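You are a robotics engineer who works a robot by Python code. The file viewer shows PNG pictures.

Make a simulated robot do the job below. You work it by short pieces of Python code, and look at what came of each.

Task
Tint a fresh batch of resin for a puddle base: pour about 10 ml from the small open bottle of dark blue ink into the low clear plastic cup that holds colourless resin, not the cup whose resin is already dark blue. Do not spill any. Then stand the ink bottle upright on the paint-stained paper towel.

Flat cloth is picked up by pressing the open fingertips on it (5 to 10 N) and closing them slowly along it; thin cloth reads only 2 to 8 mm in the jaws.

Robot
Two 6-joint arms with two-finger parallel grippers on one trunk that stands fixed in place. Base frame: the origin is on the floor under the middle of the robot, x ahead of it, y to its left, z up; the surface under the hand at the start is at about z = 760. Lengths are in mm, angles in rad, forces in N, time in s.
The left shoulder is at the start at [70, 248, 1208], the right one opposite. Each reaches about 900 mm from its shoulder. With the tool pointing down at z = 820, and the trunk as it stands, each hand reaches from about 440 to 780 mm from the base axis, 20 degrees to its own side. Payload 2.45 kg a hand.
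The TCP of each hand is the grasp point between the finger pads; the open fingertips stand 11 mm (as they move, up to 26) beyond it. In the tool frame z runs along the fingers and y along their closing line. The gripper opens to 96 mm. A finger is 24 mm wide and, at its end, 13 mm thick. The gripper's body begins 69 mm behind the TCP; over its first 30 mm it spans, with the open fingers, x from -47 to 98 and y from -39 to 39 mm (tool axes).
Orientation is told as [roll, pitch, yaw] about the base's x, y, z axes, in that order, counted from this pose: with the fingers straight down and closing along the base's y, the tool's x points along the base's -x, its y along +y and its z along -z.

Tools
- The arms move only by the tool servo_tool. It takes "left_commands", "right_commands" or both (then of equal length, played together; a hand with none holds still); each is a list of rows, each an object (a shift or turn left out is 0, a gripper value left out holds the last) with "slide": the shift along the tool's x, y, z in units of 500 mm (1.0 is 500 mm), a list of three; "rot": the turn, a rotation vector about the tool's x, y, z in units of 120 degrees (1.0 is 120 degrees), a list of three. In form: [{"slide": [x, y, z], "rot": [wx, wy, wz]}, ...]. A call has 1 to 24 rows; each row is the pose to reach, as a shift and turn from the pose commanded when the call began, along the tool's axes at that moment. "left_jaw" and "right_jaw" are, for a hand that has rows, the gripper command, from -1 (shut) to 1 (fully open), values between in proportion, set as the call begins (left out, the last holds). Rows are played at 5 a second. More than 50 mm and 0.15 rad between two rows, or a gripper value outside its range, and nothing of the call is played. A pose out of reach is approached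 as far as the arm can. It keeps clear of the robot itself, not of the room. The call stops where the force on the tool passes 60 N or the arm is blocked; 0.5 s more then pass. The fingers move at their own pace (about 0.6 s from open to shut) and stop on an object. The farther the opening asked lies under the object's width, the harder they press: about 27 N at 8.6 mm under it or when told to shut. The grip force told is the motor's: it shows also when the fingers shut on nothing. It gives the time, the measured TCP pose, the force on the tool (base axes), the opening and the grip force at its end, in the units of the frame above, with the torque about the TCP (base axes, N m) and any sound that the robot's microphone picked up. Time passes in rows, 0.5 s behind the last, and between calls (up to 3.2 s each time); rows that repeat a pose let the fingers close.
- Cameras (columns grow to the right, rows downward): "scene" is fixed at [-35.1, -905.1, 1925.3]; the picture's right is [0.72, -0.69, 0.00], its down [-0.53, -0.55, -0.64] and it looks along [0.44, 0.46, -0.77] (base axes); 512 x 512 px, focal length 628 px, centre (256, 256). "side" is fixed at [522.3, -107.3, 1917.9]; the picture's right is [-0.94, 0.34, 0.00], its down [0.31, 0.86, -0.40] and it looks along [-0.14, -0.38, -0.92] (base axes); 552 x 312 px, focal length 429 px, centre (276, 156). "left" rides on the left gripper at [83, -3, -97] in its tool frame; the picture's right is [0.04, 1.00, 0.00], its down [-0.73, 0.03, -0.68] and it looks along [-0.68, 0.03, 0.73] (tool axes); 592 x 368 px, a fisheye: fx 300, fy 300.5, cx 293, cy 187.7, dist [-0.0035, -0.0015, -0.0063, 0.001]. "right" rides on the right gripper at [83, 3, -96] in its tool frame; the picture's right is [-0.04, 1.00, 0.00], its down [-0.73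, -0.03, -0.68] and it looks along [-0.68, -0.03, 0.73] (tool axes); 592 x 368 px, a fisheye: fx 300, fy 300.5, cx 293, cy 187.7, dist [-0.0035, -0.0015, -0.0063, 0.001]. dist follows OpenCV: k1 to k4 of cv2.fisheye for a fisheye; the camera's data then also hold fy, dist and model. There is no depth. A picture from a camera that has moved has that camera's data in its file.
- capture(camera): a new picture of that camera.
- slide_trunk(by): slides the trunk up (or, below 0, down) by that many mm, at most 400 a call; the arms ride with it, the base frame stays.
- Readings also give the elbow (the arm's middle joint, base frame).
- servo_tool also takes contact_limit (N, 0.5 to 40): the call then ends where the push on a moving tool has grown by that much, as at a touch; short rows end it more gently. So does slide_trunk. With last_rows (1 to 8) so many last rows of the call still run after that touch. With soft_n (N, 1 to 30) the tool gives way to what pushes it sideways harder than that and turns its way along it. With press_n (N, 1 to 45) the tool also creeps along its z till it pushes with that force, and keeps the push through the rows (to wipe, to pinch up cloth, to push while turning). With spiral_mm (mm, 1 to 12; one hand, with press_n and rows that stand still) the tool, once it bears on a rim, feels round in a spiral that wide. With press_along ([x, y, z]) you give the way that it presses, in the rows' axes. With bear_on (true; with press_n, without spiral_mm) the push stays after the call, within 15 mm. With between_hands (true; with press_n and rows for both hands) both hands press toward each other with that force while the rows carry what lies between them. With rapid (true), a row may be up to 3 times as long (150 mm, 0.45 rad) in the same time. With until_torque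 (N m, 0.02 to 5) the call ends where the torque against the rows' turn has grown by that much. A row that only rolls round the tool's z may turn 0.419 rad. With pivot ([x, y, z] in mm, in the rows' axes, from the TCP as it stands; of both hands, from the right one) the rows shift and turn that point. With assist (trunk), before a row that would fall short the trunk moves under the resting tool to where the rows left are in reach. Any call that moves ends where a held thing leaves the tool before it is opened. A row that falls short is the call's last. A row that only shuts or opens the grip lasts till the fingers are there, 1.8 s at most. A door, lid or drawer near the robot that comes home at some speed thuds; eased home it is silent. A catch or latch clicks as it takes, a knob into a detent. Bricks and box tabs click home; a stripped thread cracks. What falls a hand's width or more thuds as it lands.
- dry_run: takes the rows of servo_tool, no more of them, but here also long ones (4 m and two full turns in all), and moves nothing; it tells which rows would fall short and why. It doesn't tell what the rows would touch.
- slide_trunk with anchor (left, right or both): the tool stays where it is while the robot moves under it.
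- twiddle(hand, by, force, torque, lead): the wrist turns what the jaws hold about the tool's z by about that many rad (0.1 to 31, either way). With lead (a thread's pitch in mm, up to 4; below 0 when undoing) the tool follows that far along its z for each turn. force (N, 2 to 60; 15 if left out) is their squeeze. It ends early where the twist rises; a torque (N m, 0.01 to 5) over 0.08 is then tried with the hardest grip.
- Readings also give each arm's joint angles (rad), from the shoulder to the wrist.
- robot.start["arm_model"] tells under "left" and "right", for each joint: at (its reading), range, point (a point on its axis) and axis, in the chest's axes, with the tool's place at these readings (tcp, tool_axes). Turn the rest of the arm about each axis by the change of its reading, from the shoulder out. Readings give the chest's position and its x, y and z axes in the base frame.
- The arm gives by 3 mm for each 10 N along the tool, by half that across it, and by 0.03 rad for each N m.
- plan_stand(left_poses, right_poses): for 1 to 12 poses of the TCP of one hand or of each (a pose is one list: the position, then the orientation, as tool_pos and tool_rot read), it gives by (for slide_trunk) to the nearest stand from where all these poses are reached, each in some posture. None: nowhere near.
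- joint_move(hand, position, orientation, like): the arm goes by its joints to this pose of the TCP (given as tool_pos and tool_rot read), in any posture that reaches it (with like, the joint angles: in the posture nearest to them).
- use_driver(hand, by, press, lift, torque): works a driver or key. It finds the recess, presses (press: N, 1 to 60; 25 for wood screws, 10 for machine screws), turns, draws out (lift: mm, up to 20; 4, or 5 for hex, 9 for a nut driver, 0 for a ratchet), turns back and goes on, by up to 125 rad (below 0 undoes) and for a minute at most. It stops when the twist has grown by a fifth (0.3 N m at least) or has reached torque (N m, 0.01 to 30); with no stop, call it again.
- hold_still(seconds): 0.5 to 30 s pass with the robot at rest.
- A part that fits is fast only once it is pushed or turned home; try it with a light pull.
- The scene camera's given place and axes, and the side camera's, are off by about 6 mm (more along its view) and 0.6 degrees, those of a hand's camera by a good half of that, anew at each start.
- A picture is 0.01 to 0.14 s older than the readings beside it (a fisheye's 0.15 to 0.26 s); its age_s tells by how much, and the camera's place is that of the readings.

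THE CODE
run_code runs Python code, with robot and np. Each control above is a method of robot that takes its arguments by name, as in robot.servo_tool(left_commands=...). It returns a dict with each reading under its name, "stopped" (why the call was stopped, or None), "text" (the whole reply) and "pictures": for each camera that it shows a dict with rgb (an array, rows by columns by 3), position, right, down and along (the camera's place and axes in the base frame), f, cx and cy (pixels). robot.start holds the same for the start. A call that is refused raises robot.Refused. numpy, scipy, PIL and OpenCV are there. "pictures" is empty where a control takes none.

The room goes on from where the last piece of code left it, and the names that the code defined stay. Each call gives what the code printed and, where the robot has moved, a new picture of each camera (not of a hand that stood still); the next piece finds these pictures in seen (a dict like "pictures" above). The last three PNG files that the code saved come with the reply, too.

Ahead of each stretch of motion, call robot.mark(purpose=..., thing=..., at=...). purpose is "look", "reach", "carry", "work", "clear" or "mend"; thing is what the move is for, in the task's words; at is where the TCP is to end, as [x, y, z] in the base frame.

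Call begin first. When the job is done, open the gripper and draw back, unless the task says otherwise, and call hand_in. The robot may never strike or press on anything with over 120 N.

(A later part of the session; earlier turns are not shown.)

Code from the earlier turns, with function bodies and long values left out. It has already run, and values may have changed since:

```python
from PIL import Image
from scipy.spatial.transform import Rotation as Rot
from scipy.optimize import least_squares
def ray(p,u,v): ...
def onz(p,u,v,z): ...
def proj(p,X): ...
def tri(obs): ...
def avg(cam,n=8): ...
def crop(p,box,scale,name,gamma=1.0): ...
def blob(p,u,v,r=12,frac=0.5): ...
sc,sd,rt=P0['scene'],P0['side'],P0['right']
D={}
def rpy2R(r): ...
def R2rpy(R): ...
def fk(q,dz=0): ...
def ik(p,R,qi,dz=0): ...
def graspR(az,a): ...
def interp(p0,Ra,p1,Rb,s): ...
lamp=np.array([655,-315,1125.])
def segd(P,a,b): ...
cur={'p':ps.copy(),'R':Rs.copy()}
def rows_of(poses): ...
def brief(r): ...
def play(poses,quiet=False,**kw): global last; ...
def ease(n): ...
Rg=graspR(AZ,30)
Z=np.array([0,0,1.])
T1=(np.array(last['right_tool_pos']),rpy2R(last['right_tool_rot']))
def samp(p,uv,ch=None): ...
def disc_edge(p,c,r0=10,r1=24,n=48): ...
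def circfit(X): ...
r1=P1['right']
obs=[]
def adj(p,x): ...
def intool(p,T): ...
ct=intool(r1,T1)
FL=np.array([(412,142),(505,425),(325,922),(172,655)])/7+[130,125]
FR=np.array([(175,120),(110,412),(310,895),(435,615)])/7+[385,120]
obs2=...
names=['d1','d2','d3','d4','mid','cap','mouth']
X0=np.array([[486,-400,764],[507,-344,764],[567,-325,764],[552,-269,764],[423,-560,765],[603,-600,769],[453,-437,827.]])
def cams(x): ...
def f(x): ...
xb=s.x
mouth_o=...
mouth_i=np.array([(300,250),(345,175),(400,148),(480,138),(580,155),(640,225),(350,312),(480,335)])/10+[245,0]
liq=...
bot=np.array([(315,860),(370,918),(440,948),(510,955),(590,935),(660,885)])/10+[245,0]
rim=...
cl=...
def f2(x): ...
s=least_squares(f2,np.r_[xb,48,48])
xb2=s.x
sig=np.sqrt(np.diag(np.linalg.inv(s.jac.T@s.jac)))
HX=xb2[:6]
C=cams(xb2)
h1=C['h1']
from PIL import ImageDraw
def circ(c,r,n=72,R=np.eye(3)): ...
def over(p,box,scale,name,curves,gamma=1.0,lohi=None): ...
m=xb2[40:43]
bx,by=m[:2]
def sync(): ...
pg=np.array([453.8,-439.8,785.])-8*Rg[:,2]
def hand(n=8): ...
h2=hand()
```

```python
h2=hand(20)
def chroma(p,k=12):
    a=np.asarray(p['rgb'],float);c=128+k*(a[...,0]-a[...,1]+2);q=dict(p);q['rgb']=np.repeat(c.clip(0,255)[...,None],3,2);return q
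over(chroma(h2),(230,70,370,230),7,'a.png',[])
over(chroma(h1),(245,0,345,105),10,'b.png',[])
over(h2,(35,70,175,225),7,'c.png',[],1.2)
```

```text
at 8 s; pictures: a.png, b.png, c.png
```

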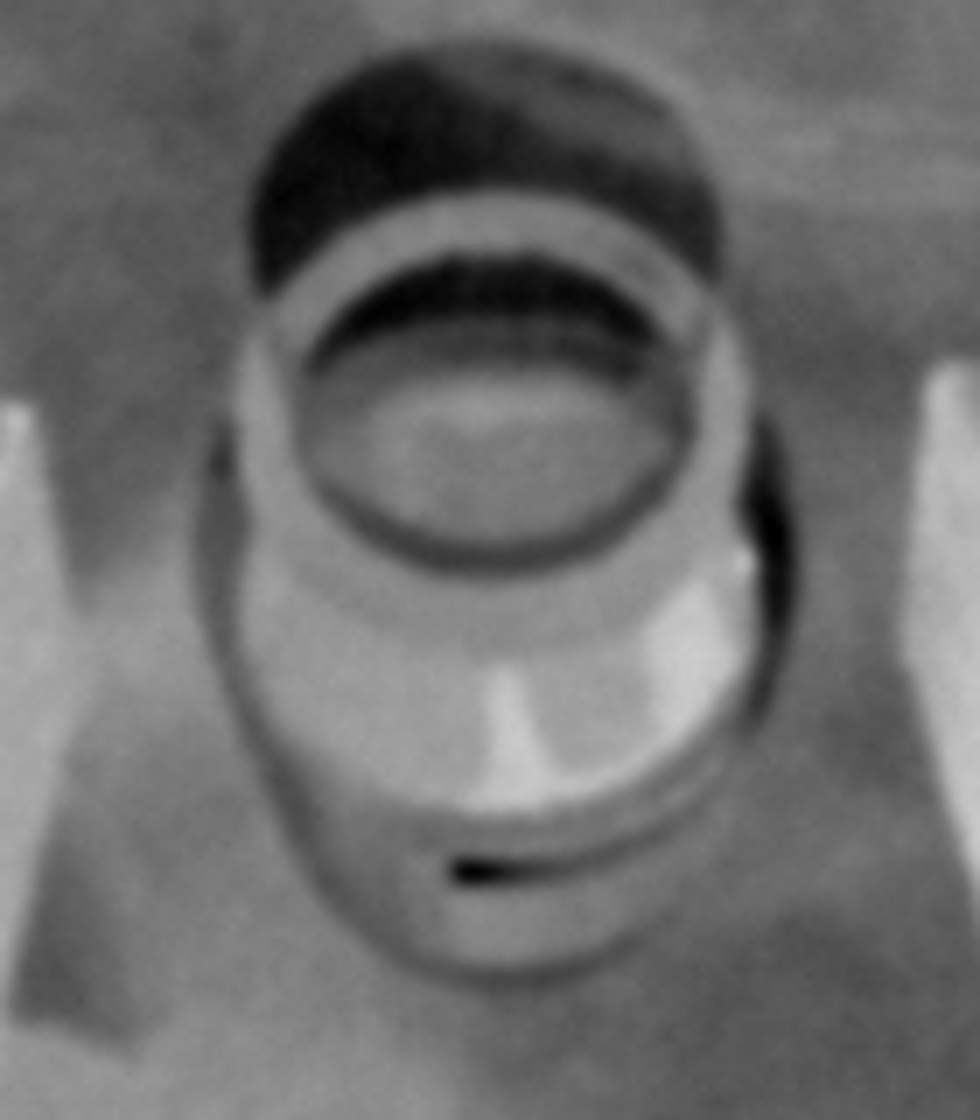

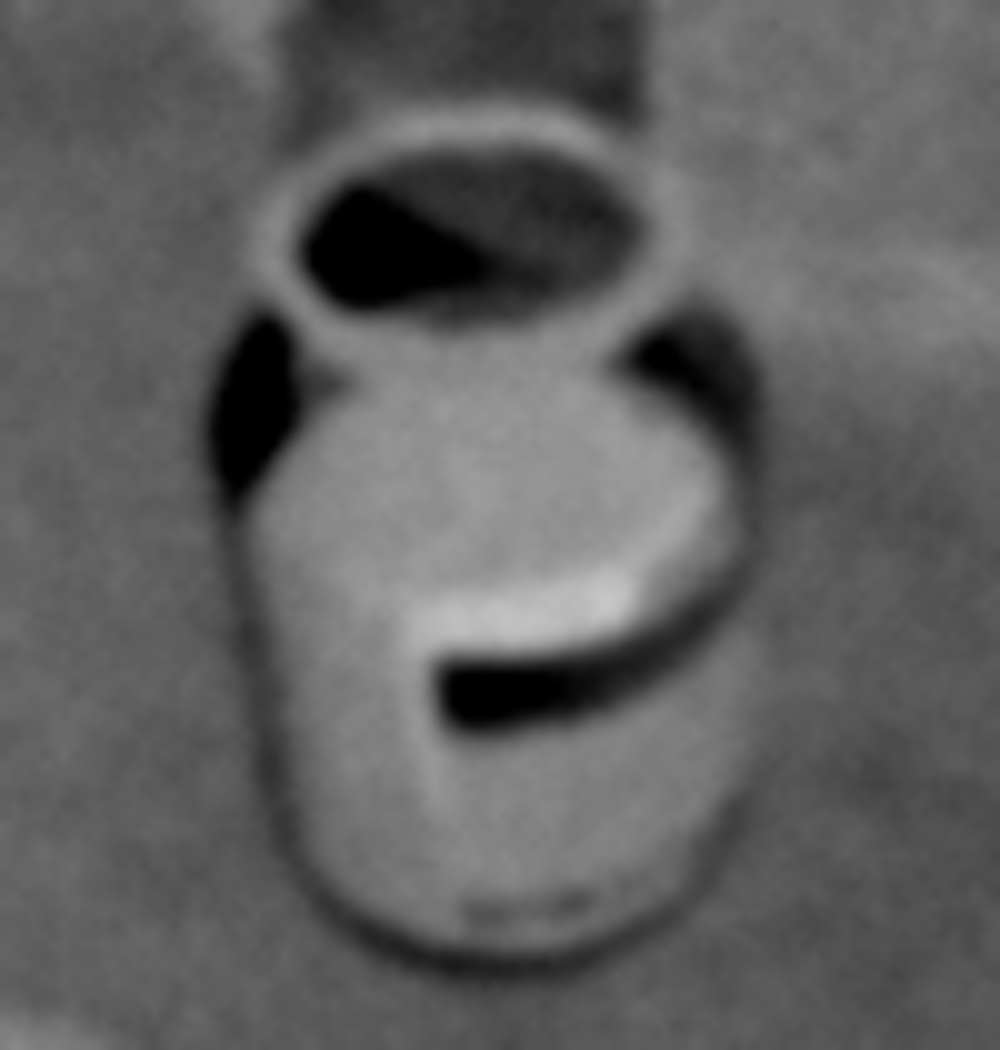

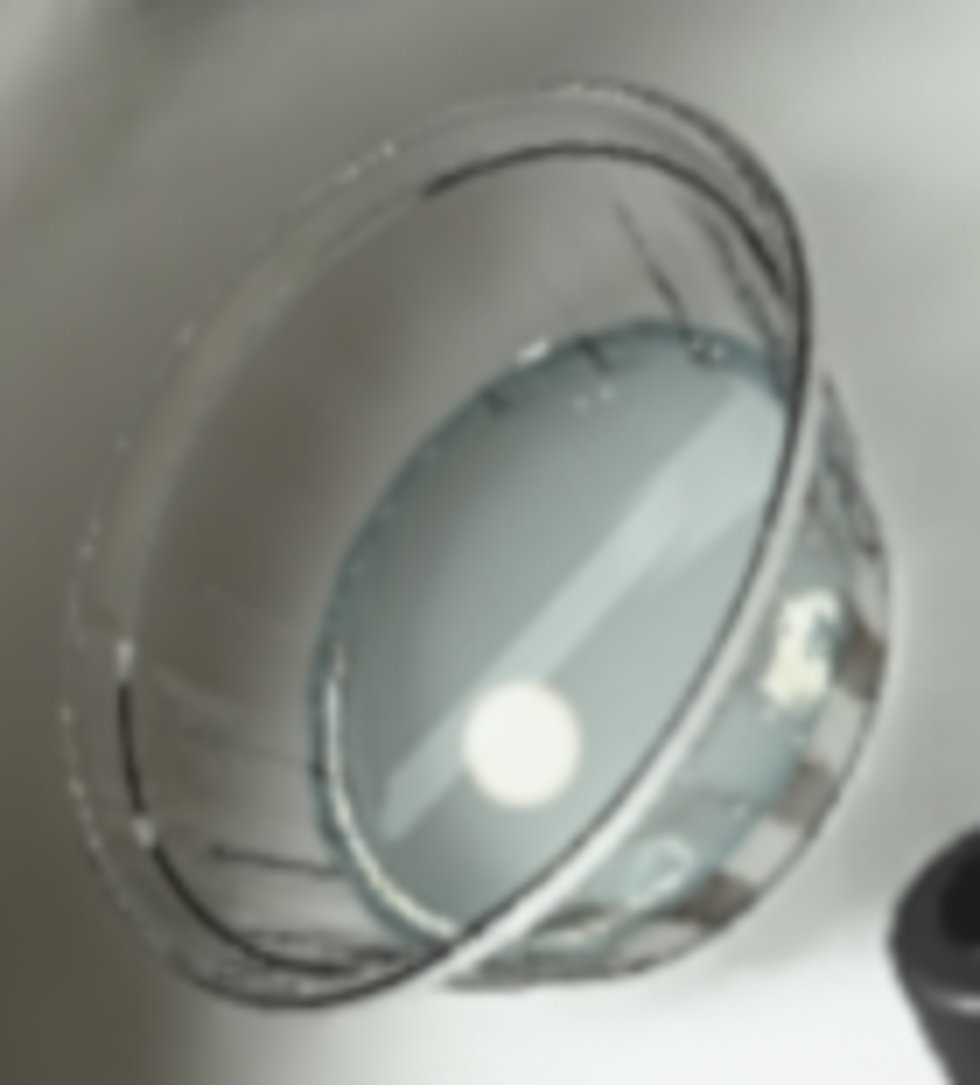

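```python
def unadj(p,x):
    C2=np.c_[p['right'],p['down'],p['along']];Cc=C2@Rot.from_rotvec(x[3:6]).as_matrix().T;q=dict(p)
    q['right'],q['down'],q['along']=Cc.T;q['position']=np.array(p['position'])-Cc@x[:3];return q
r2=unadj(h2,HX)
def onzs(p,E,z):
    E=np.asarray(E,float)
    if p.get('model')=='fisheye':
        xd=(E[:,0]-p['cx'])/p['f'];yd=(E[:,1]-p['cy'])/p['fy'];td=np.hypot(xd,yd);th=td.copy();k=p['dist']
        for i in range(8): th=td/(1+k[0]*th**2+k[1]*th**4+k[2]*th**6+k[3]*th**8)
        v=np.c_[np.sin(th)*xd/td,np.sin(th)*yd/td,np.cos(th)]
    else: v=np.c_[(E[:,0]-p['cx'])/p['f'],(E[:,1]-p['cy'])/p['f'],np.ones(len(E))]
    d=v@np.array([p['right'],p['down'],p['along']]);o=np.array(p['position'])
    return o+d*((z-o[2])/d[:,2])[:,None]
B2=lambda L:np.array(L)/7+[230,70];C2_=lambda L:np.array(L)/7+[35,70];B1=lambda L:np.array(L)/10+[245,0]
E4=disc_edge(h2,onz(h2,93,349,762),11,20)
cir=[ # name, view, points
('coltop','h1',mouth_o[:7]),('colbot','h1',mouth_o[7:]),
('coltop','h2',B2([(237,420),(270,310),(340,238),(420,200),(500,190),(590,205),(680,265),(735,345),(750,420)])),
('colbot','h2',B2([(260,530),(320,600),(400,645),(500,660),(600,635),(690,570)])),
('lip','h2',B2([(250,240),(275,160),(340,88),(420,48),(490,40),(570,55),(650,105),(700,170),(720,240)])),
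('ink','h2',B2([(238,620),(265,695),(340,770),(420,800),(500,808),(600,790),(690,735),(750,650),(500,368)])),
('ink','h1',B1([(256,490),(722,470),(500,650)])),
('inkbot','h1',bot),('inkbot','h2',B2([(420,958),(500,975),(580,958)])),
('foot','h1',B1([(290,880),(360,945),(430,975),(510,985),(600,962),(690,905)])),
('rim','h1',rim),('rim','h2',C2_([(66,712),(86,548),(122,440),(185,333),(350,173),(388,148),(580,85),(700,122),(770,190),(806,290),(290,1008),(200,985),(110,890),(76,785)])),
('res','h1',cl[:7]),('res','h2',C2_([(770,355),(700,326),(640,320),(570,337),(500,372),(420,440),(360,525),(325,610),(310,720),(320,820),(355,895),(400,935)])),
('cupfoot','h1',np.array([(930,560),(915,650),(860,750),(780,840),(680,905),(560,938),(450,922)])/9+[90,5]),
('cupfoot','h2',C2_([(893,620),(882,720),(840,810),(780,885),(700,945),(620,982)]))]
cn=['coltop','colbot','lip','ink','inkbot','foot','rim','res','cupfoot']
c0=np.array([[818,12.2],[816,12.2],[828,10],[797,14.4],[762,14],[760,15],[793,37.5],[769,29],[760,27.]])
obs3=[o for o in obs2 if not(o[0]=='mouth' and o[1]=='h1')]
cc,_=circfit(onzs(h2,E4,762));obs3.append(('d4','h2',proj(h2,[cc[0],cc[1],762])[0]));print(cc)
def cams3(x):
    c=cams(x);c['h2']=adj(r2,x[:6])
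    for i,k in enumerate(['h0','h1','h2']): c[k]=adj(c[k],x[45+6*i:51+6*i])
    return c
def f3(x):
    c=cams3(x);X=x[22:43].reshape(-1,3);res=[]
    for n,k,u in obs3: res+=list((proj(c[k],X[names.index(n)])[0]-u)/(0.5 if n[0]=='d' else 1))
    w1,w2,z1,z2=x[18:22];t=adj(ct,x[:6]);y1,y2=x[43:45]
    for F,y in [(FL,-1),(FR,1)]:
        res+=list(((proj(t,[[w1,y*y1,z1],[-w1,y*y1,z1],[-w2,y*y2,z2],[w2,y*y2,z2]])-F)/2.0).ravel())
    res+=list(x[:3]/2.5)+list(x[3:6]/0.005)+list(x[6:9]/6)+list(x[9:12]/0.009)+list(x[12:15]/6)+list(x[15:18]/0.009)+[(z1-11)/1.5,(y1-48)/1.5,(y2-48)/1.5]
    res+=list((X[:4,2]-X[:4,2].mean())/0.2)
    res+=list((x[45:63].reshape(3,6)/[.5,.5,.5,.002,.002,.002]).ravel())
    zr=x[65:].reshape(-1,2)
    for n,k,E in cir:
        i=cn.index(n);cen=X[6,:2] if i<6 else x[63:65]
        res+=list((np.linalg.norm(onzs(c[k],E,zr[i,0])[:,:2]-cen,axis=1)-zr[i,1])/0.3)
    return np.array(res)
s=least_squares(f3,np.r_[xb2,np.zeros(18),561,-444,c0.ravel()]);x3=s.x
sig=np.sqrt(np.diag(np.linalg.inv(s.jac.T@s.jac)))
print(x3[:6],x3[45:63].reshape(3,6),x3[22:43].reshape(-1,3),x3[63:65],sep='\n')
for n,a,b in zip(cn,x3[65:].reshape(-1,2),sig[65:].reshape(-1,2)):print(n,a,b)
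print(np.abs(s.fun).max(),np.std(s.fun))
C=cams3(x3);zr=x3[65:].reshape(-1,2);bx,by=x3[40:42];cx,cy=x3[63:65]
print(intool(r2,h2['T'])['position'])
cv=[circ([bx,by,z],r) for z,r in zr[[0,2,3,4,5]]]+[circ([bx,by,804],15.7)]
over(chroma(C['h2']),(230,70,370,230),7,'a.png',cv)
over(chroma(C['h1']),(245,0,345,105),10,'b.png',cv)
over(C['h2'],(35,70,175,225),7,'c.png',[circ([cx,cy,z],r) for z,r in zr[6:]],1.0)
```

```text
[ 567.52  -331.472   16.576]
[ 0.365 -7.177  1.323 -0.031 -0.029 -0.03 ]
[[-0.036 -0.513 -0.378  0.002 -0.008  0.007]
 [-1.39  -3.872  6.252  0.013  0.003  0.036]
 [ 0.664  3.796 -5.994 -0.02  -0.003 -0.052]]
[[ 501.925 -424.872  725.004]
 [ 526.564 -360.755  724.626]
 [ 597.312 -340.062  724.682]
 [ 587.48  -279.707  724.013]
 [ 432.632 -585.004  742.936]
 [ 618.314 -626.372  751.491]
 [ 454.817 -434.114  813.805]]
[ 536.026 -419.841]
coltop [824.341  11.842] [1.644 0.168]
colbot [824.97   11.986] [1.651 0.24 ]
lip [841.112   9.121] [1.682 0.235]
ink [804.683  13.671] [1.72  0.147]
inkbot [784.207  18.175] [1.828 0.351]
foot [776.858  16.067] [1.958 0.473]
rim [823.928  28.921] [1.607 0.219]
res [805.939  22.142] [1.674 0.232]
cupfoot [799.591  22.019] [1.742 0.311]
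26.180103373198534 4.3647205183511035
[ 80.798   2.906 -94.786]
at 8 s; pictures: a.png, b.png, c.png
```

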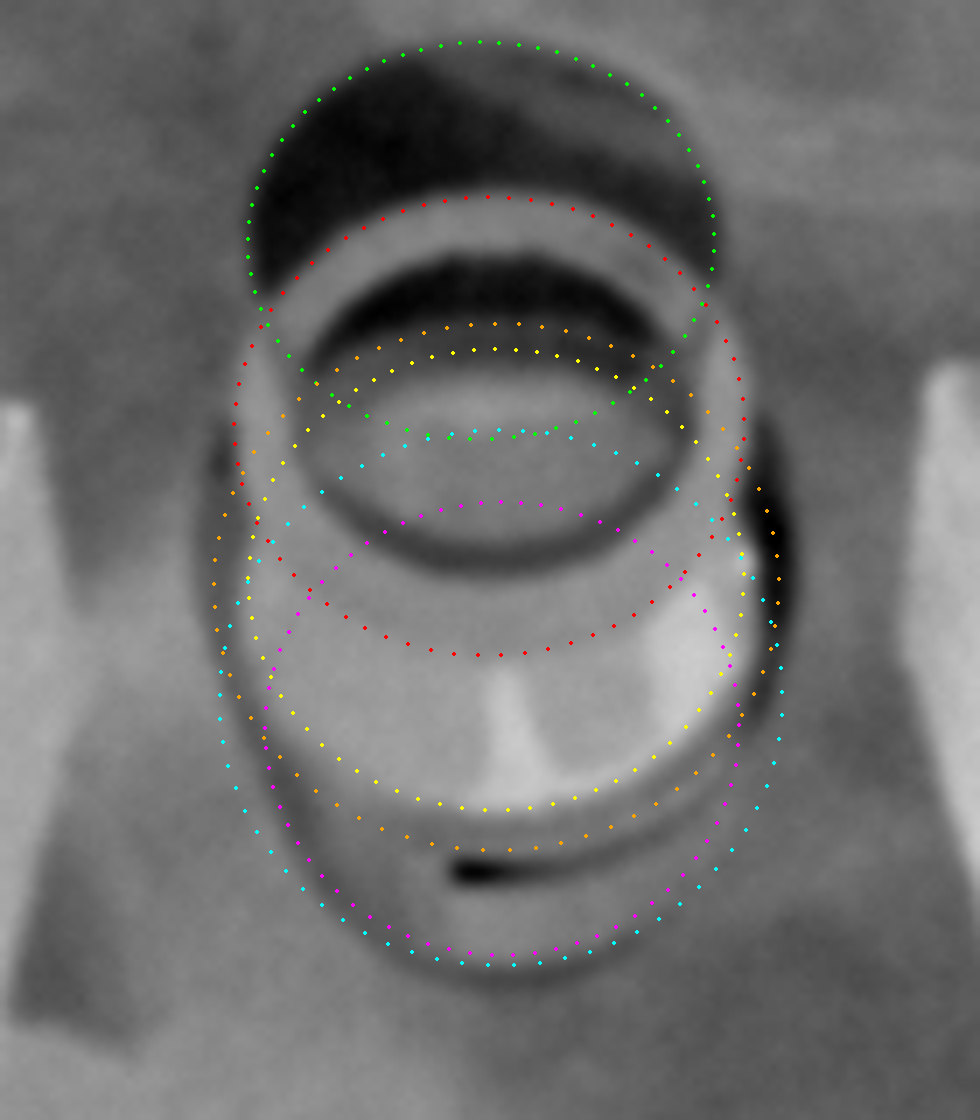

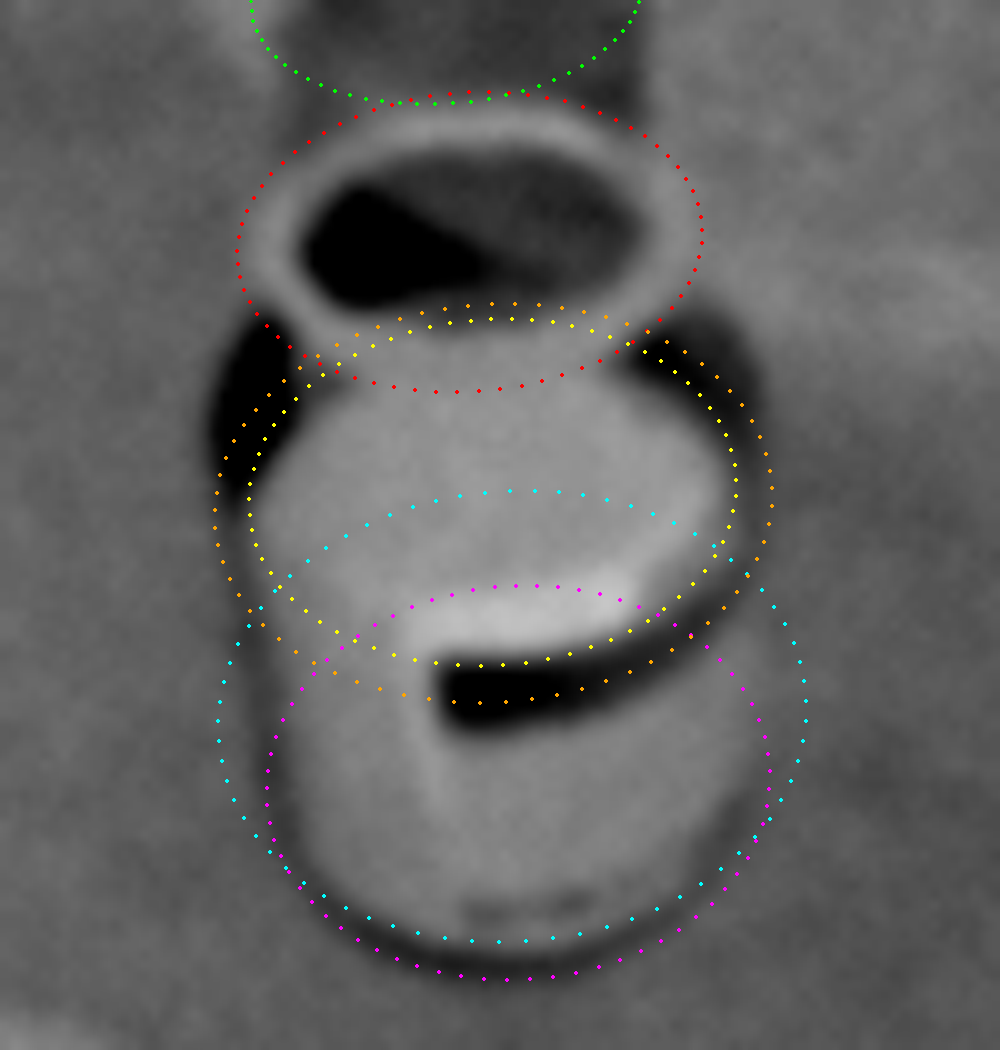

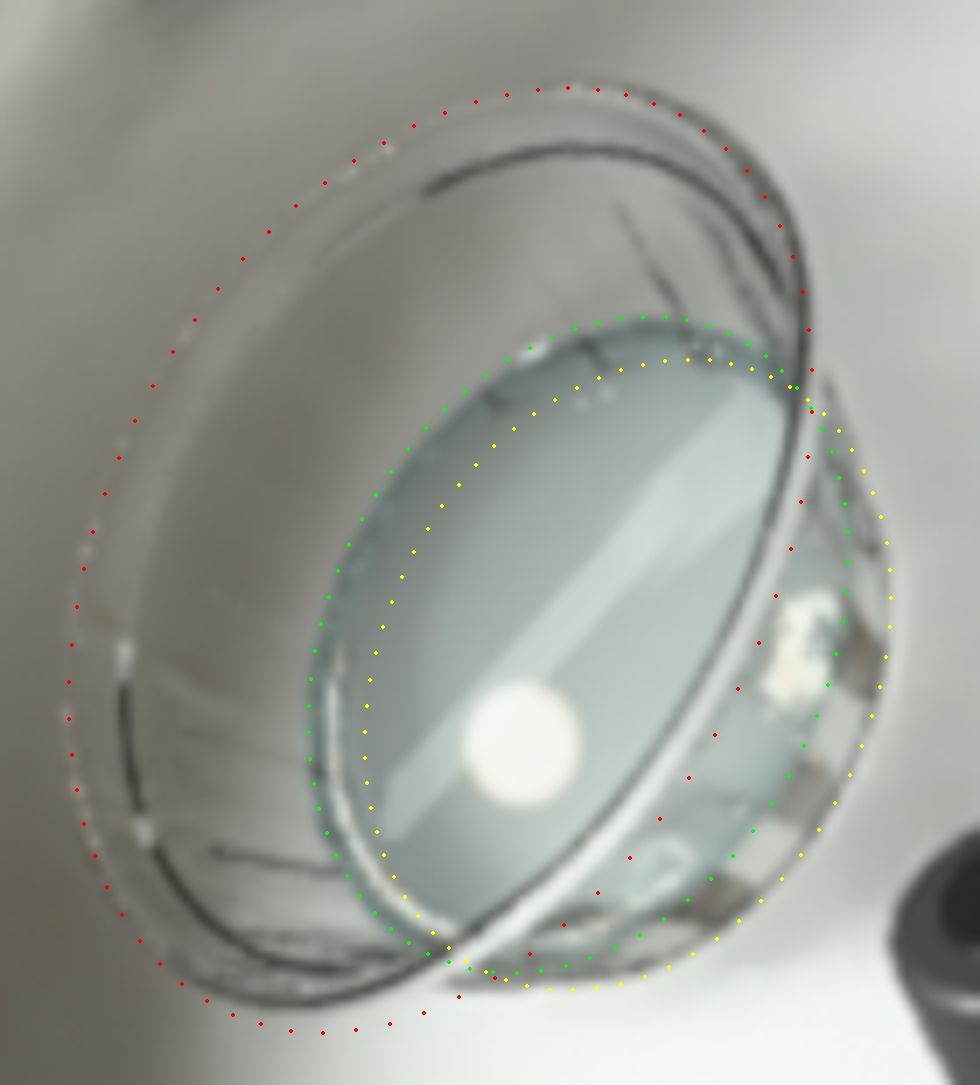

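```python
obs3[-1]=('d3',)+obs3[-1][1:]
_f3=f3
def f3b(x):
    r=_f3(x);i0=2*len(obs3)+16+21+4;r[i0:i0+18]*=0.6;return r
s=least_squares(f3b,np.r_[xb2,np.zeros(18),561,-444,c0.ravel()]);x3=s.x
sig=np.sqrt(np.diag(np.linalg.inv(s.jac.T@s.jac)))
print(x3[:6],x3[45:63].reshape(3,6),x3[22:43].reshape(-1,3),x3[63:65],sep='\n')
for n,a,b in zip(cn,x3[65:].reshape(-1,2),sig[65:].reshape(-1,2)):print(n,a,b)
print(np.abs(s.fun).max(),np.std(s.fun))
C=cams3(x3);zr=x3[65:].reshape(-1,2);bx,by=x3[40:42];cx,cy=x3[63:65]
cv=[circ([bx,by,z],r) for z,r in zr[[0,2,3,4,5]]]+[circ([bx,by,804],15.7)]
over(chroma(C['h2']),(230,70,370,230),7,'a.png',cv)
over(chroma(C['h1']),(245,0,345,105),10,'b.png',cv)
over(C['h2'],(35,70,175,225),7,'c.png',[circ([cx,cy,z],r) for z,r in zr[6:]],1.0)
r=robot.capture(camera='right');print(r['text'])
```

```text
[-2.203 -1.716  2.007 -0.001 -0.006  0.004]
[[-0.022  0.129 -0.014 -0.001 -0.    -0.   ]
 [-0.45  -0.121  0.849  0.002 -0.    -0.001]
 [ 0.525  0.132 -0.821 -0.002 -0.001  0.001]]
[[ 487.635 -404.114  761.15 ]
 [ 508.257 -347.756  761.149]
 [ 568.402 -329.95   761.161]
 [ 553.925 -273.86   761.145]
 [ 422.313 -563.43   762.475]
 [ 601.021 -601.001  766.664]
 [ 454.411 -440.623  822.323]]
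[ 561.729 -444.186]
coltop [816.689  12.488] [1.836 0.177]
colbot [815.499  12.601] [1.845 0.246]
lip [832.599   9.651] [1.813 0.228]
ink [795.306  14.434] [1.926 0.161]
inkbot [763.855  15.433] [2.068 0.348]
foot [761.805  16.628] [2.168 0.434]
rim [794.674  37.327] [1.9   0.299]
res [771.429  28.634] [2.019 0.283]
cupfoot [762.642  28.415] [2.065 0.357]
3.5825564527886185 0.8578961930192793
taken
at 8 s; pictures: a.png, b.png, c.png
```

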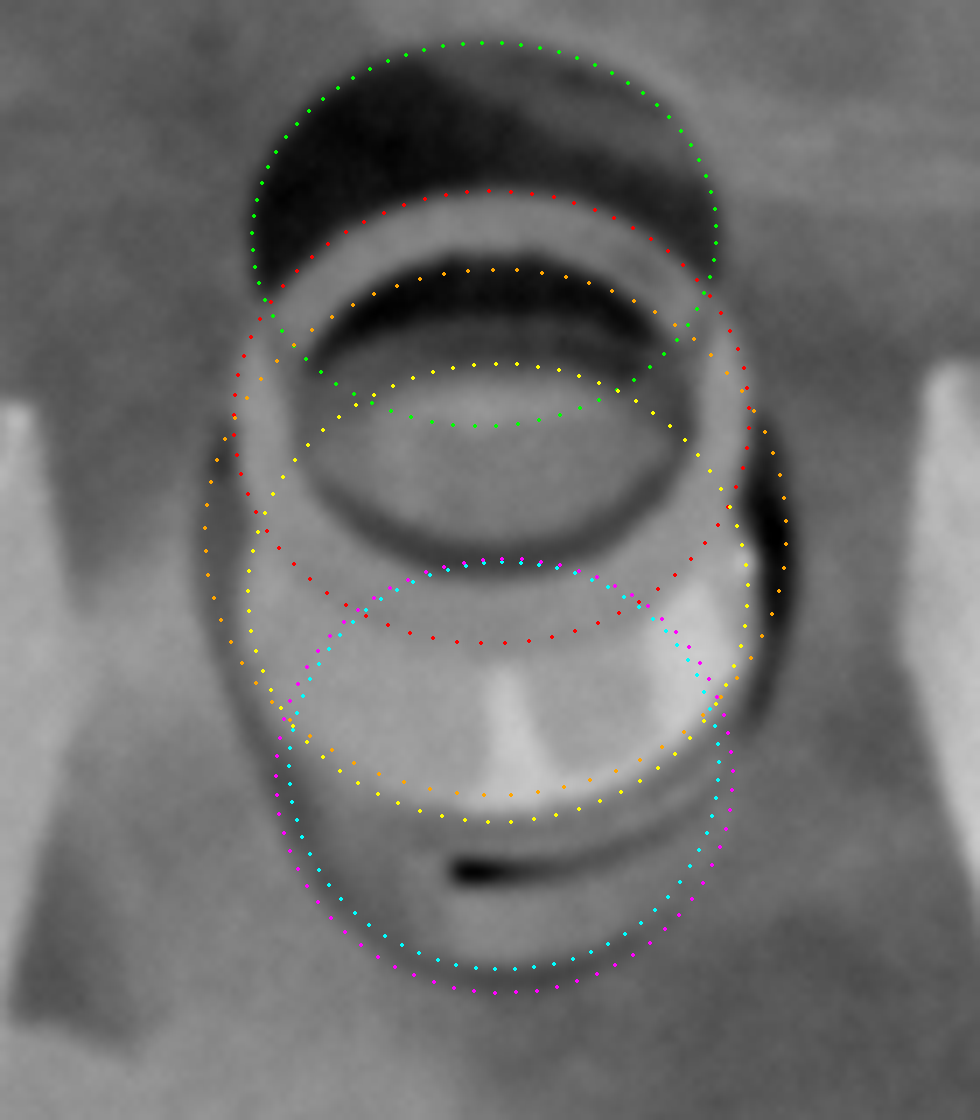

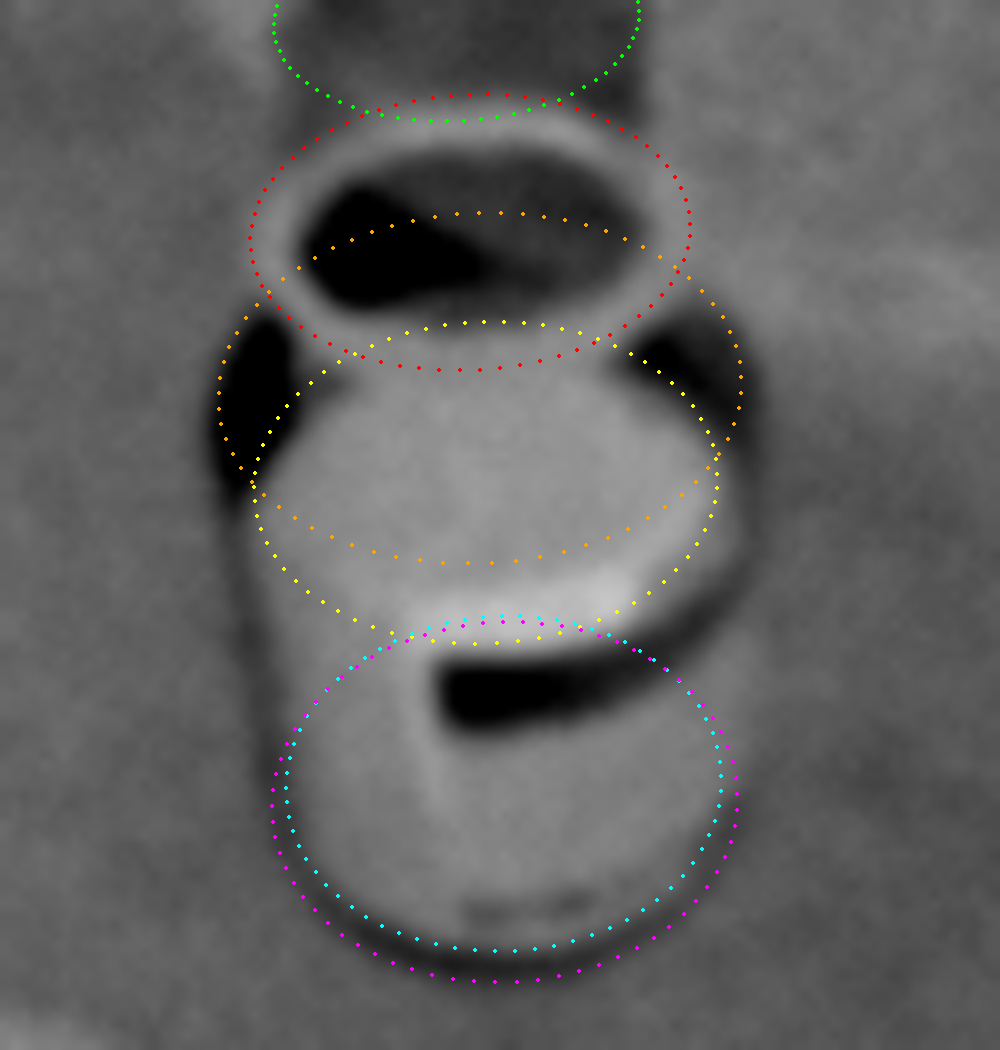

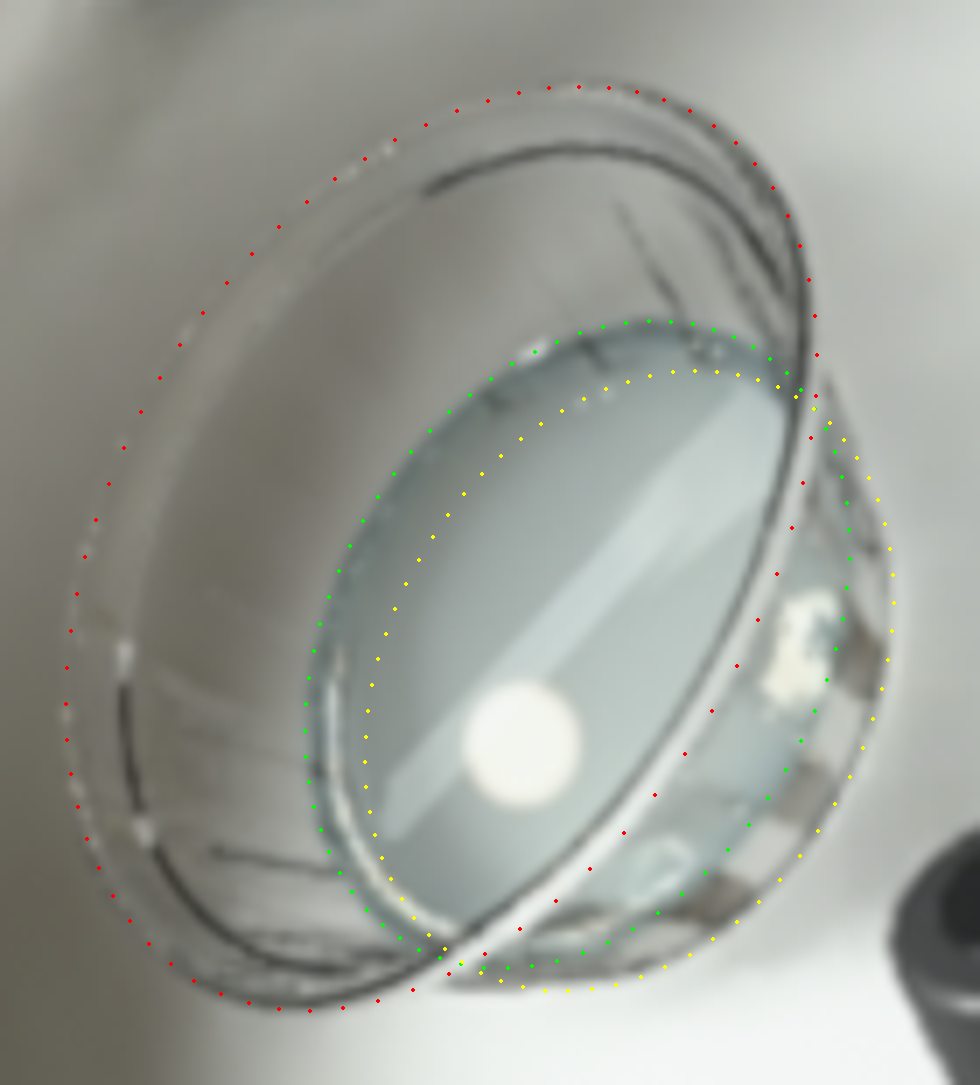

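```python
HX=x3[:6].copy()
robot.mark(purpose='reach',thing='small open bottle of dark blue ink',at=pg.tolist())
r=play([(pg,Rg)],right_jaw=-0.55)
h3=hand(10)
over(chroma(h3),(230,70,370,230),7,'a.png',cv)
over(h3,(170,70,430,330),4,'b.png',[],0.7)
print(h3['position'],C['h2']['position'],intool(h3,h3['T'])['position'])
```

```text
{'stopped': None, 'time_s': 8.3, 'right_tool_pos': [453.4, -432.7, 789.8], 'right_tool_rot': [-0.006, 1.042, 1.658], 'right_wrist_force': [0.1, -0.8, -0.2], 'right_wrist_torque': [0.01, 0.04, -0.02], 'right_opening': 32.8, 'right_finger_force': 26.3, 'right_joint angles': [1.655, 0.019, 0.0, 1.799, -1.766, -1.066, 0.173], 'chest position': [5.1, -0.1, 1207.5]}
[ 448.806 -393.26   907.461] [ 449.923 -392.038  906.19 ] [ 81.567   0.58  -93.634]
at 8 s; pictures: scene, right, side, a.png, b.png
```

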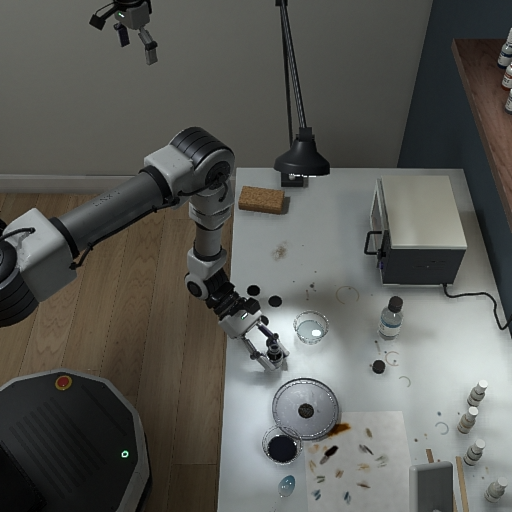

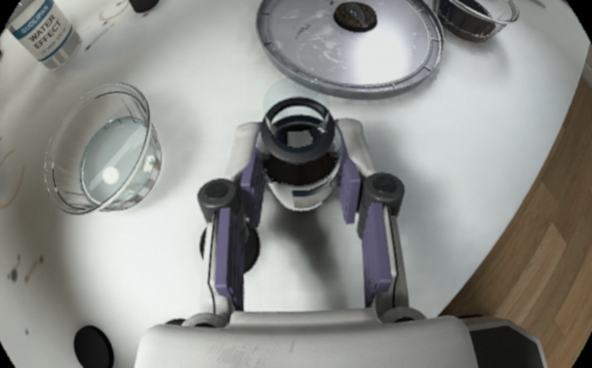

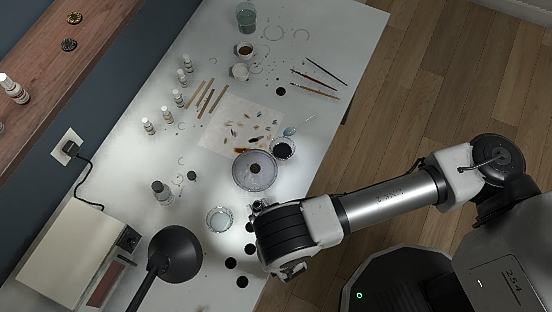

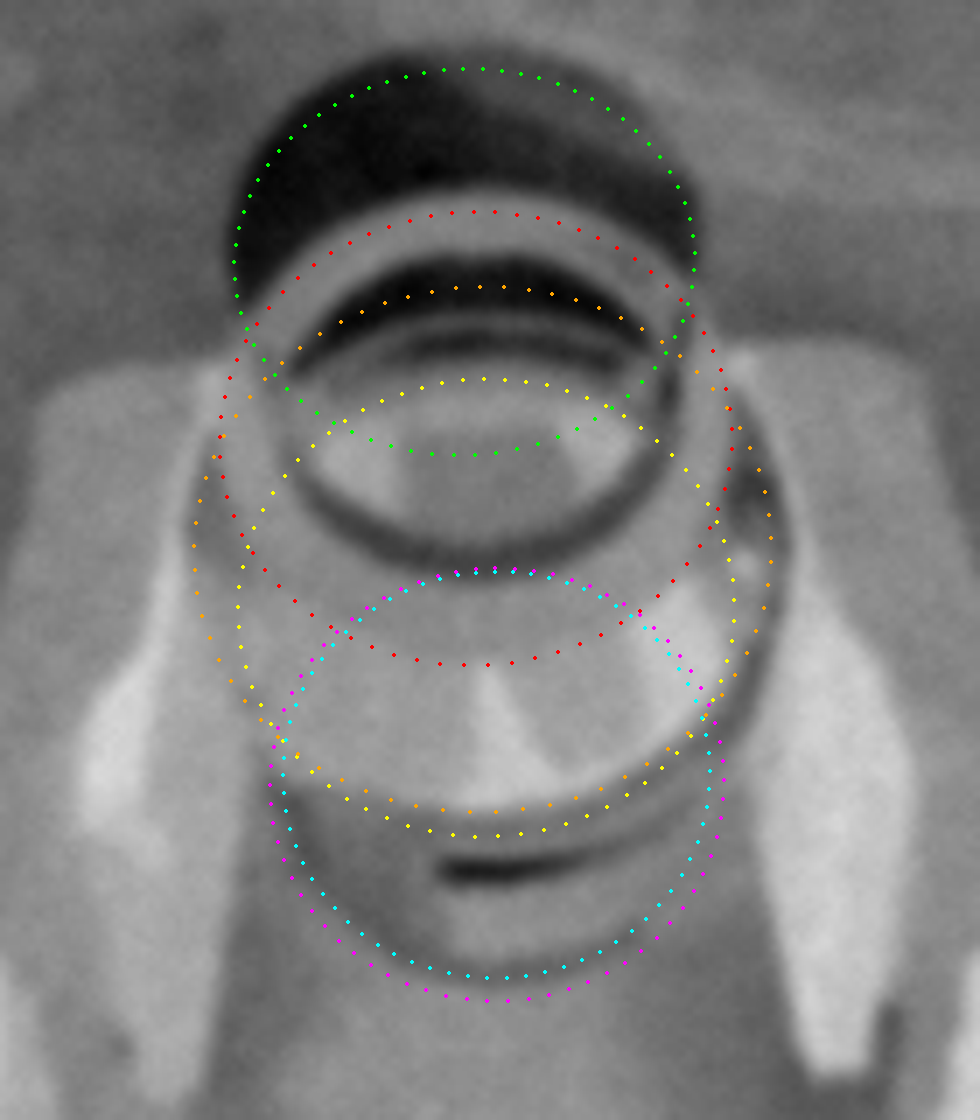

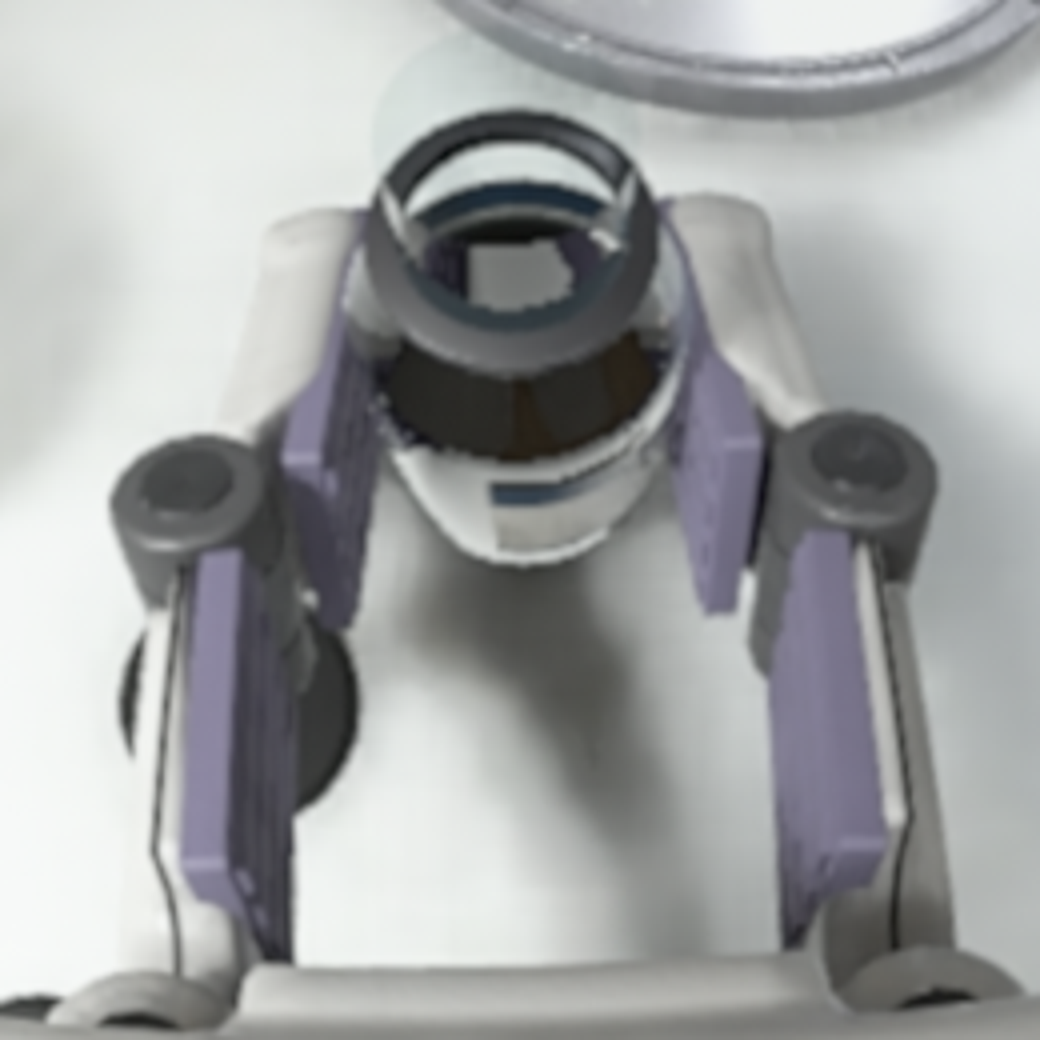

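```python
ut=Rg.T@Z;mouth_t=Rg.T@(np.array([453.9,-440.4,832.])-pg);base_t=mouth_t-72.5*ut
print(mouth_t,base_t)
def retained(th,rb=14.8,rn=8.3,z1=41,z2=52,Ht=70,head=0):
    th=np.radians(th);z=np.linspace(0,Ht,700);r=np.interp(z,[0,z1,z2,Ht],[rb,rb,rn,rn])
    lev=Ht*np.cos(th)-rn*np.sin(th)+head
    d=np.clip((z*np.cos(th)-lev)/np.sin(th)/r,-1,1)
    return np.trapezoid(r*r*(np.arccos(d)-d*np.sqrt(1-d*d)),z)/1000
for th in range(55,93,3): print(th,[round(retained(th,**k),1) for k in [{},dict(head=1),dict(rb=14.3,rn=7.7),dict(rb=15.2,rn=8.6),dict(Ht=68)]])
beta=np.radians(30);dv=np.array([np.cos(beta),np.sin(beta),0]);axv=np.cross(Z,dv)
def pourR(th,spin): return Rot.from_rotvec(axv*np.radians(th)).as_matrix()@Rot.from_rotvec(Z*np.radians(spin)).as_matrix()@Rg
def lip_t(R):
    d=R.T@(-Z);d=d-ut*(d@ut);n=np.linalg.norm(d)
    if n<1e-3: d=R.T@dv;n=1
    return mouth_t+9*d/n
def pourpose(th,lip,spin):
    R=pourR(th,spin);return np.array(lip)-R@lip_t(R),R
def box(x,y,z,n=7): return np.array(np.meshgrid(np.linspace(*x,n),np.linspace(*y,n),np.linspace(*z,n))).reshape(3,-1).T
HP=np.vstack([box((-12,12),(sg*16,sg*30),(-18,25)) for sg in(-1,1)]+[box((-16,16),(sg*20,sg*39),(-70,-14),9) for sg in(-1,1)]+[box((-47,47),(-39,39),(-130,-69),11),box((47,100),(-22,25),(-125,-75))])
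Rb=Rg.T
BP=np.vstack([circ(base_t+h*ut,np.interp(h,[0,44,55,58,59,72.5],[16.5,16.5,12.6,12.6,9.8,9.8]),25,Rb) for h in np.linspace(0,72.5,25)])
def cupd(X):
    rr=np.hypot(X[:,0]-cx,X[:,1]-cy);return np.hypot(np.maximum(rr-38,0),np.maximum(X[:,2]-795,0)).min()
ctt=adj(ct,HX);ctt['position']=ctt['position']+np.array([83,3,-96])-ct['position']
def camat(p,R):
    q=dict(ctt);q['position']=p+R@ctt['position']
    for k in ['right','down','along']:q[k]=R@ctt[k]
    return q
cupc=np.array([cx,cy,0]);qn=np.array(last['right_joint angles'])
for i,spin in enumerate([10,20,30]):
    for th,lz in [(55,832),(62,826),(68,820),(75,816),(82,813),(88,812)]:
        p,R=pourpose(th,cupc-8*dv+lz*Z,spin);q,e=ik(p,R,qn);pts=fk(q)[2]
        print(spin,th,p.round(),'clear',round(cupd(HP@R.T+p)),round(cupd(BP@R.T+p)),'minz',(HP@R.T+p)[:,2].min().round(),(BP@R.T+p)[:,2].min().round(),q.round(2),round(segd(lamp,pts[3],pts[5])),camat(p,R)['position'].round())
    p,R=pourpose(78,cupc-8*dv+816*Z,spin);c=camat(p,R);c['rgb']=h3['rgb']
    over(c,(0,0,592,368),1.6,'abc'[i]+'.png',[circ([cx,cy,795],37),circ([cx,cy,773],29),np.linspace(cupc-8*dv+816*Z,cupc-4*dv+773*Z,20)])
```

```text
[ 41.006  -0.047 -14.975] [-21.78   -0.047  21.275]
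55 [np.float64(33.9), np.float64(34.5), np.float64(31.8), np.float64(35.6), np.float64(33.2)]
58 [np.float64(33.2), np.float64(33.8), np.float64(31.2), np.float64(34.8), np.float64(32.4)]
61 [np.float64(32.2), np.float64(33.0), np.float64(30.4), np.float64(33.7), np.float64(31.4)]
64 [np.float64(31.0), np.float64(31.9), np.float64(29.3), np.float64(32.4), np.float64(30.2)]
67 [np.float64(29.4), np.float64(30.5), np.float64(28.0), np.float64(30.6), np.float64(28.5)]
70 [np.float64(27.3), np.float64(28.6), np.float64(26.2), np.float64(28.3), np.float64(26.4)]
73 [np.float64(24.4), np.float64(25.9), np.float64(23.6), np.float64(25.2), np.float64(23.5)]
76 [np.float64(21.0), np.float64(22.6), np.float64(20.5), np.float64(21.6), np.float64(20.2)]
79 [np.float64(17.4), np.float64(19.1), np.float64(17.1), np.float64(17.9), np.float64(16.8)]
82 [np.float64(13.8), np.float64(15.4), np.float64(13.6), np.float64(14.2), np.float64(13.4)]
85 [np.float64(10.3), np.float64(11.9), np.float64(10.2), np.float64(10.6), np.float64(10.1)]
88 [np.float64(7.0), np.float64(8.5), np.float64(7.0), np.float64(7.3), np.float64(7.0)]
91 [np.float64(4.1), np.float64(5.4), np.float64(4.2), np.float64(4.3), np.float64(4.2)]
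10 55 [ 517. -462.  813.] clear 0 6 minz 761.0 784.0 [ 1.46  0.02  0.    1.28 -1.52 -1.47 -1.1 ] 212 [ 587. -377.  873.]
10 62 [ 515. -463.  812.] clear 0 6 minz 757.0 785.0 [ 1.42  0.02  0.    1.22 -1.52 -1.54 -1.22] 219 [ 591. -375.  859.]
10 68 [ 514. -463.  810.] clear 0 5 minz 752.0 786.0 [ 1.38  0.02  0.    1.18 -1.53 -1.6  -1.31] 226 [ 593. -373.  846.]
10 75 [ 514. -464.  812.] clear 0 5 minz 748.0 790.0 [ 1.34  0.02  0.    1.13 -1.56 -1.66 -1.42] 233 [ 596. -372.  833.]
10 82 [ 513. -464.  814.] clear 0 6 minz 745.0 796.0 [ 1.31  0.02  0.    1.1  -1.58 -1.72 -1.53] 240 [ 597. -371.  821.]
10 88 [ 514. -463.  818.] clear 0 9 minz 746.0 802.0 [ 1.29  0.02  0.    1.07 -1.61 -1.77 -1.62] 244 [ 597. -371.  812.]
20 55 [ 516. -462.  814.] clear 0 6 minz 773.0 784.0 [ 1.55  0.03  0.    1.44 -1.61 -1.34 -1.1 ] 205 [ 582. -378.  880.]
20 62 [ 515. -463.  813.] clear 0 6 minz 770.0 785.0 [ 1.51  0.02  0.    1.39 -1.59 -1.4  -1.22] 208 [ 587. -376.  867.]
20 68 [ 514. -463.  812.] clear 0 5 minz 767.0 786.0 [ 1.47  0.02  0.    1.34 -1.58 -1.45 -1.33] 213 [ 590. -374.  854.]
20 75 [ 513. -464.  813.] clear 0 5 minz 767.0 790.0 [ 1.44  0.02  0.    1.3  -1.58 -1.51 -1.44] 217 [ 593. -372.  841.]
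20 82 [ 513. -464.  815.] clear 0 6 minz 768.0 796.0 [ 1.41  0.02  0.    1.26 -1.58 -1.57 -1.56] 222 [ 595. -371.  829.]
20 88 [ 514. -463.  819.] clear 0 9 minz 769.0 802.0 [ 1.39  0.02  0.    1.23 -1.59 -1.62 -1.66] 225 [ 597. -370.  820.]
30 55 [ 516. -462.  815.] clear 0 6 minz 777.0 784.0 [ 1.62  0.05  0.    1.58 -1.73 -1.21 -1.11] 201 [ 578. -381.  887.]
30 62 [ 514. -463.  814.] clear 0 6 minz 776.0 785.0 [ 1.59  0.04  0.    1.53 -1.68 -1.26 -1.24] 202 [ 584. -378.  874.]
30 68 [ 513. -463.  813.] clear 0 5 minz 775.0 786.0 [ 1.56  0.04  0.    1.48 -1.64 -1.3  -1.36] 204 [ 588. -375.  861.]
30 75 [ 513. -464.  814.] clear 0 5 minz 777.0 790.0 [ 1.53  0.03  0.    1.43 -1.61 -1.36 -1.49] 206 [ 592. -373.  849.]
30 82 [ 513. -464.  817.] clear 0 6 minz 779.0 795.0 [ 1.5   0.02  0.    1.39 -1.59 -1.42 -1.61] 209 [ 595. -371.  837.]
30 88 [ 514. -463.  820.] clear 0 8 minz 782.0 802.0 [ 1.48  0.02  0.    1.35 -1.58 -1.47 -1.72] 211 [ 596. -370.  829.]
at 8 s; pictures: a.png, b.png, c.png
```

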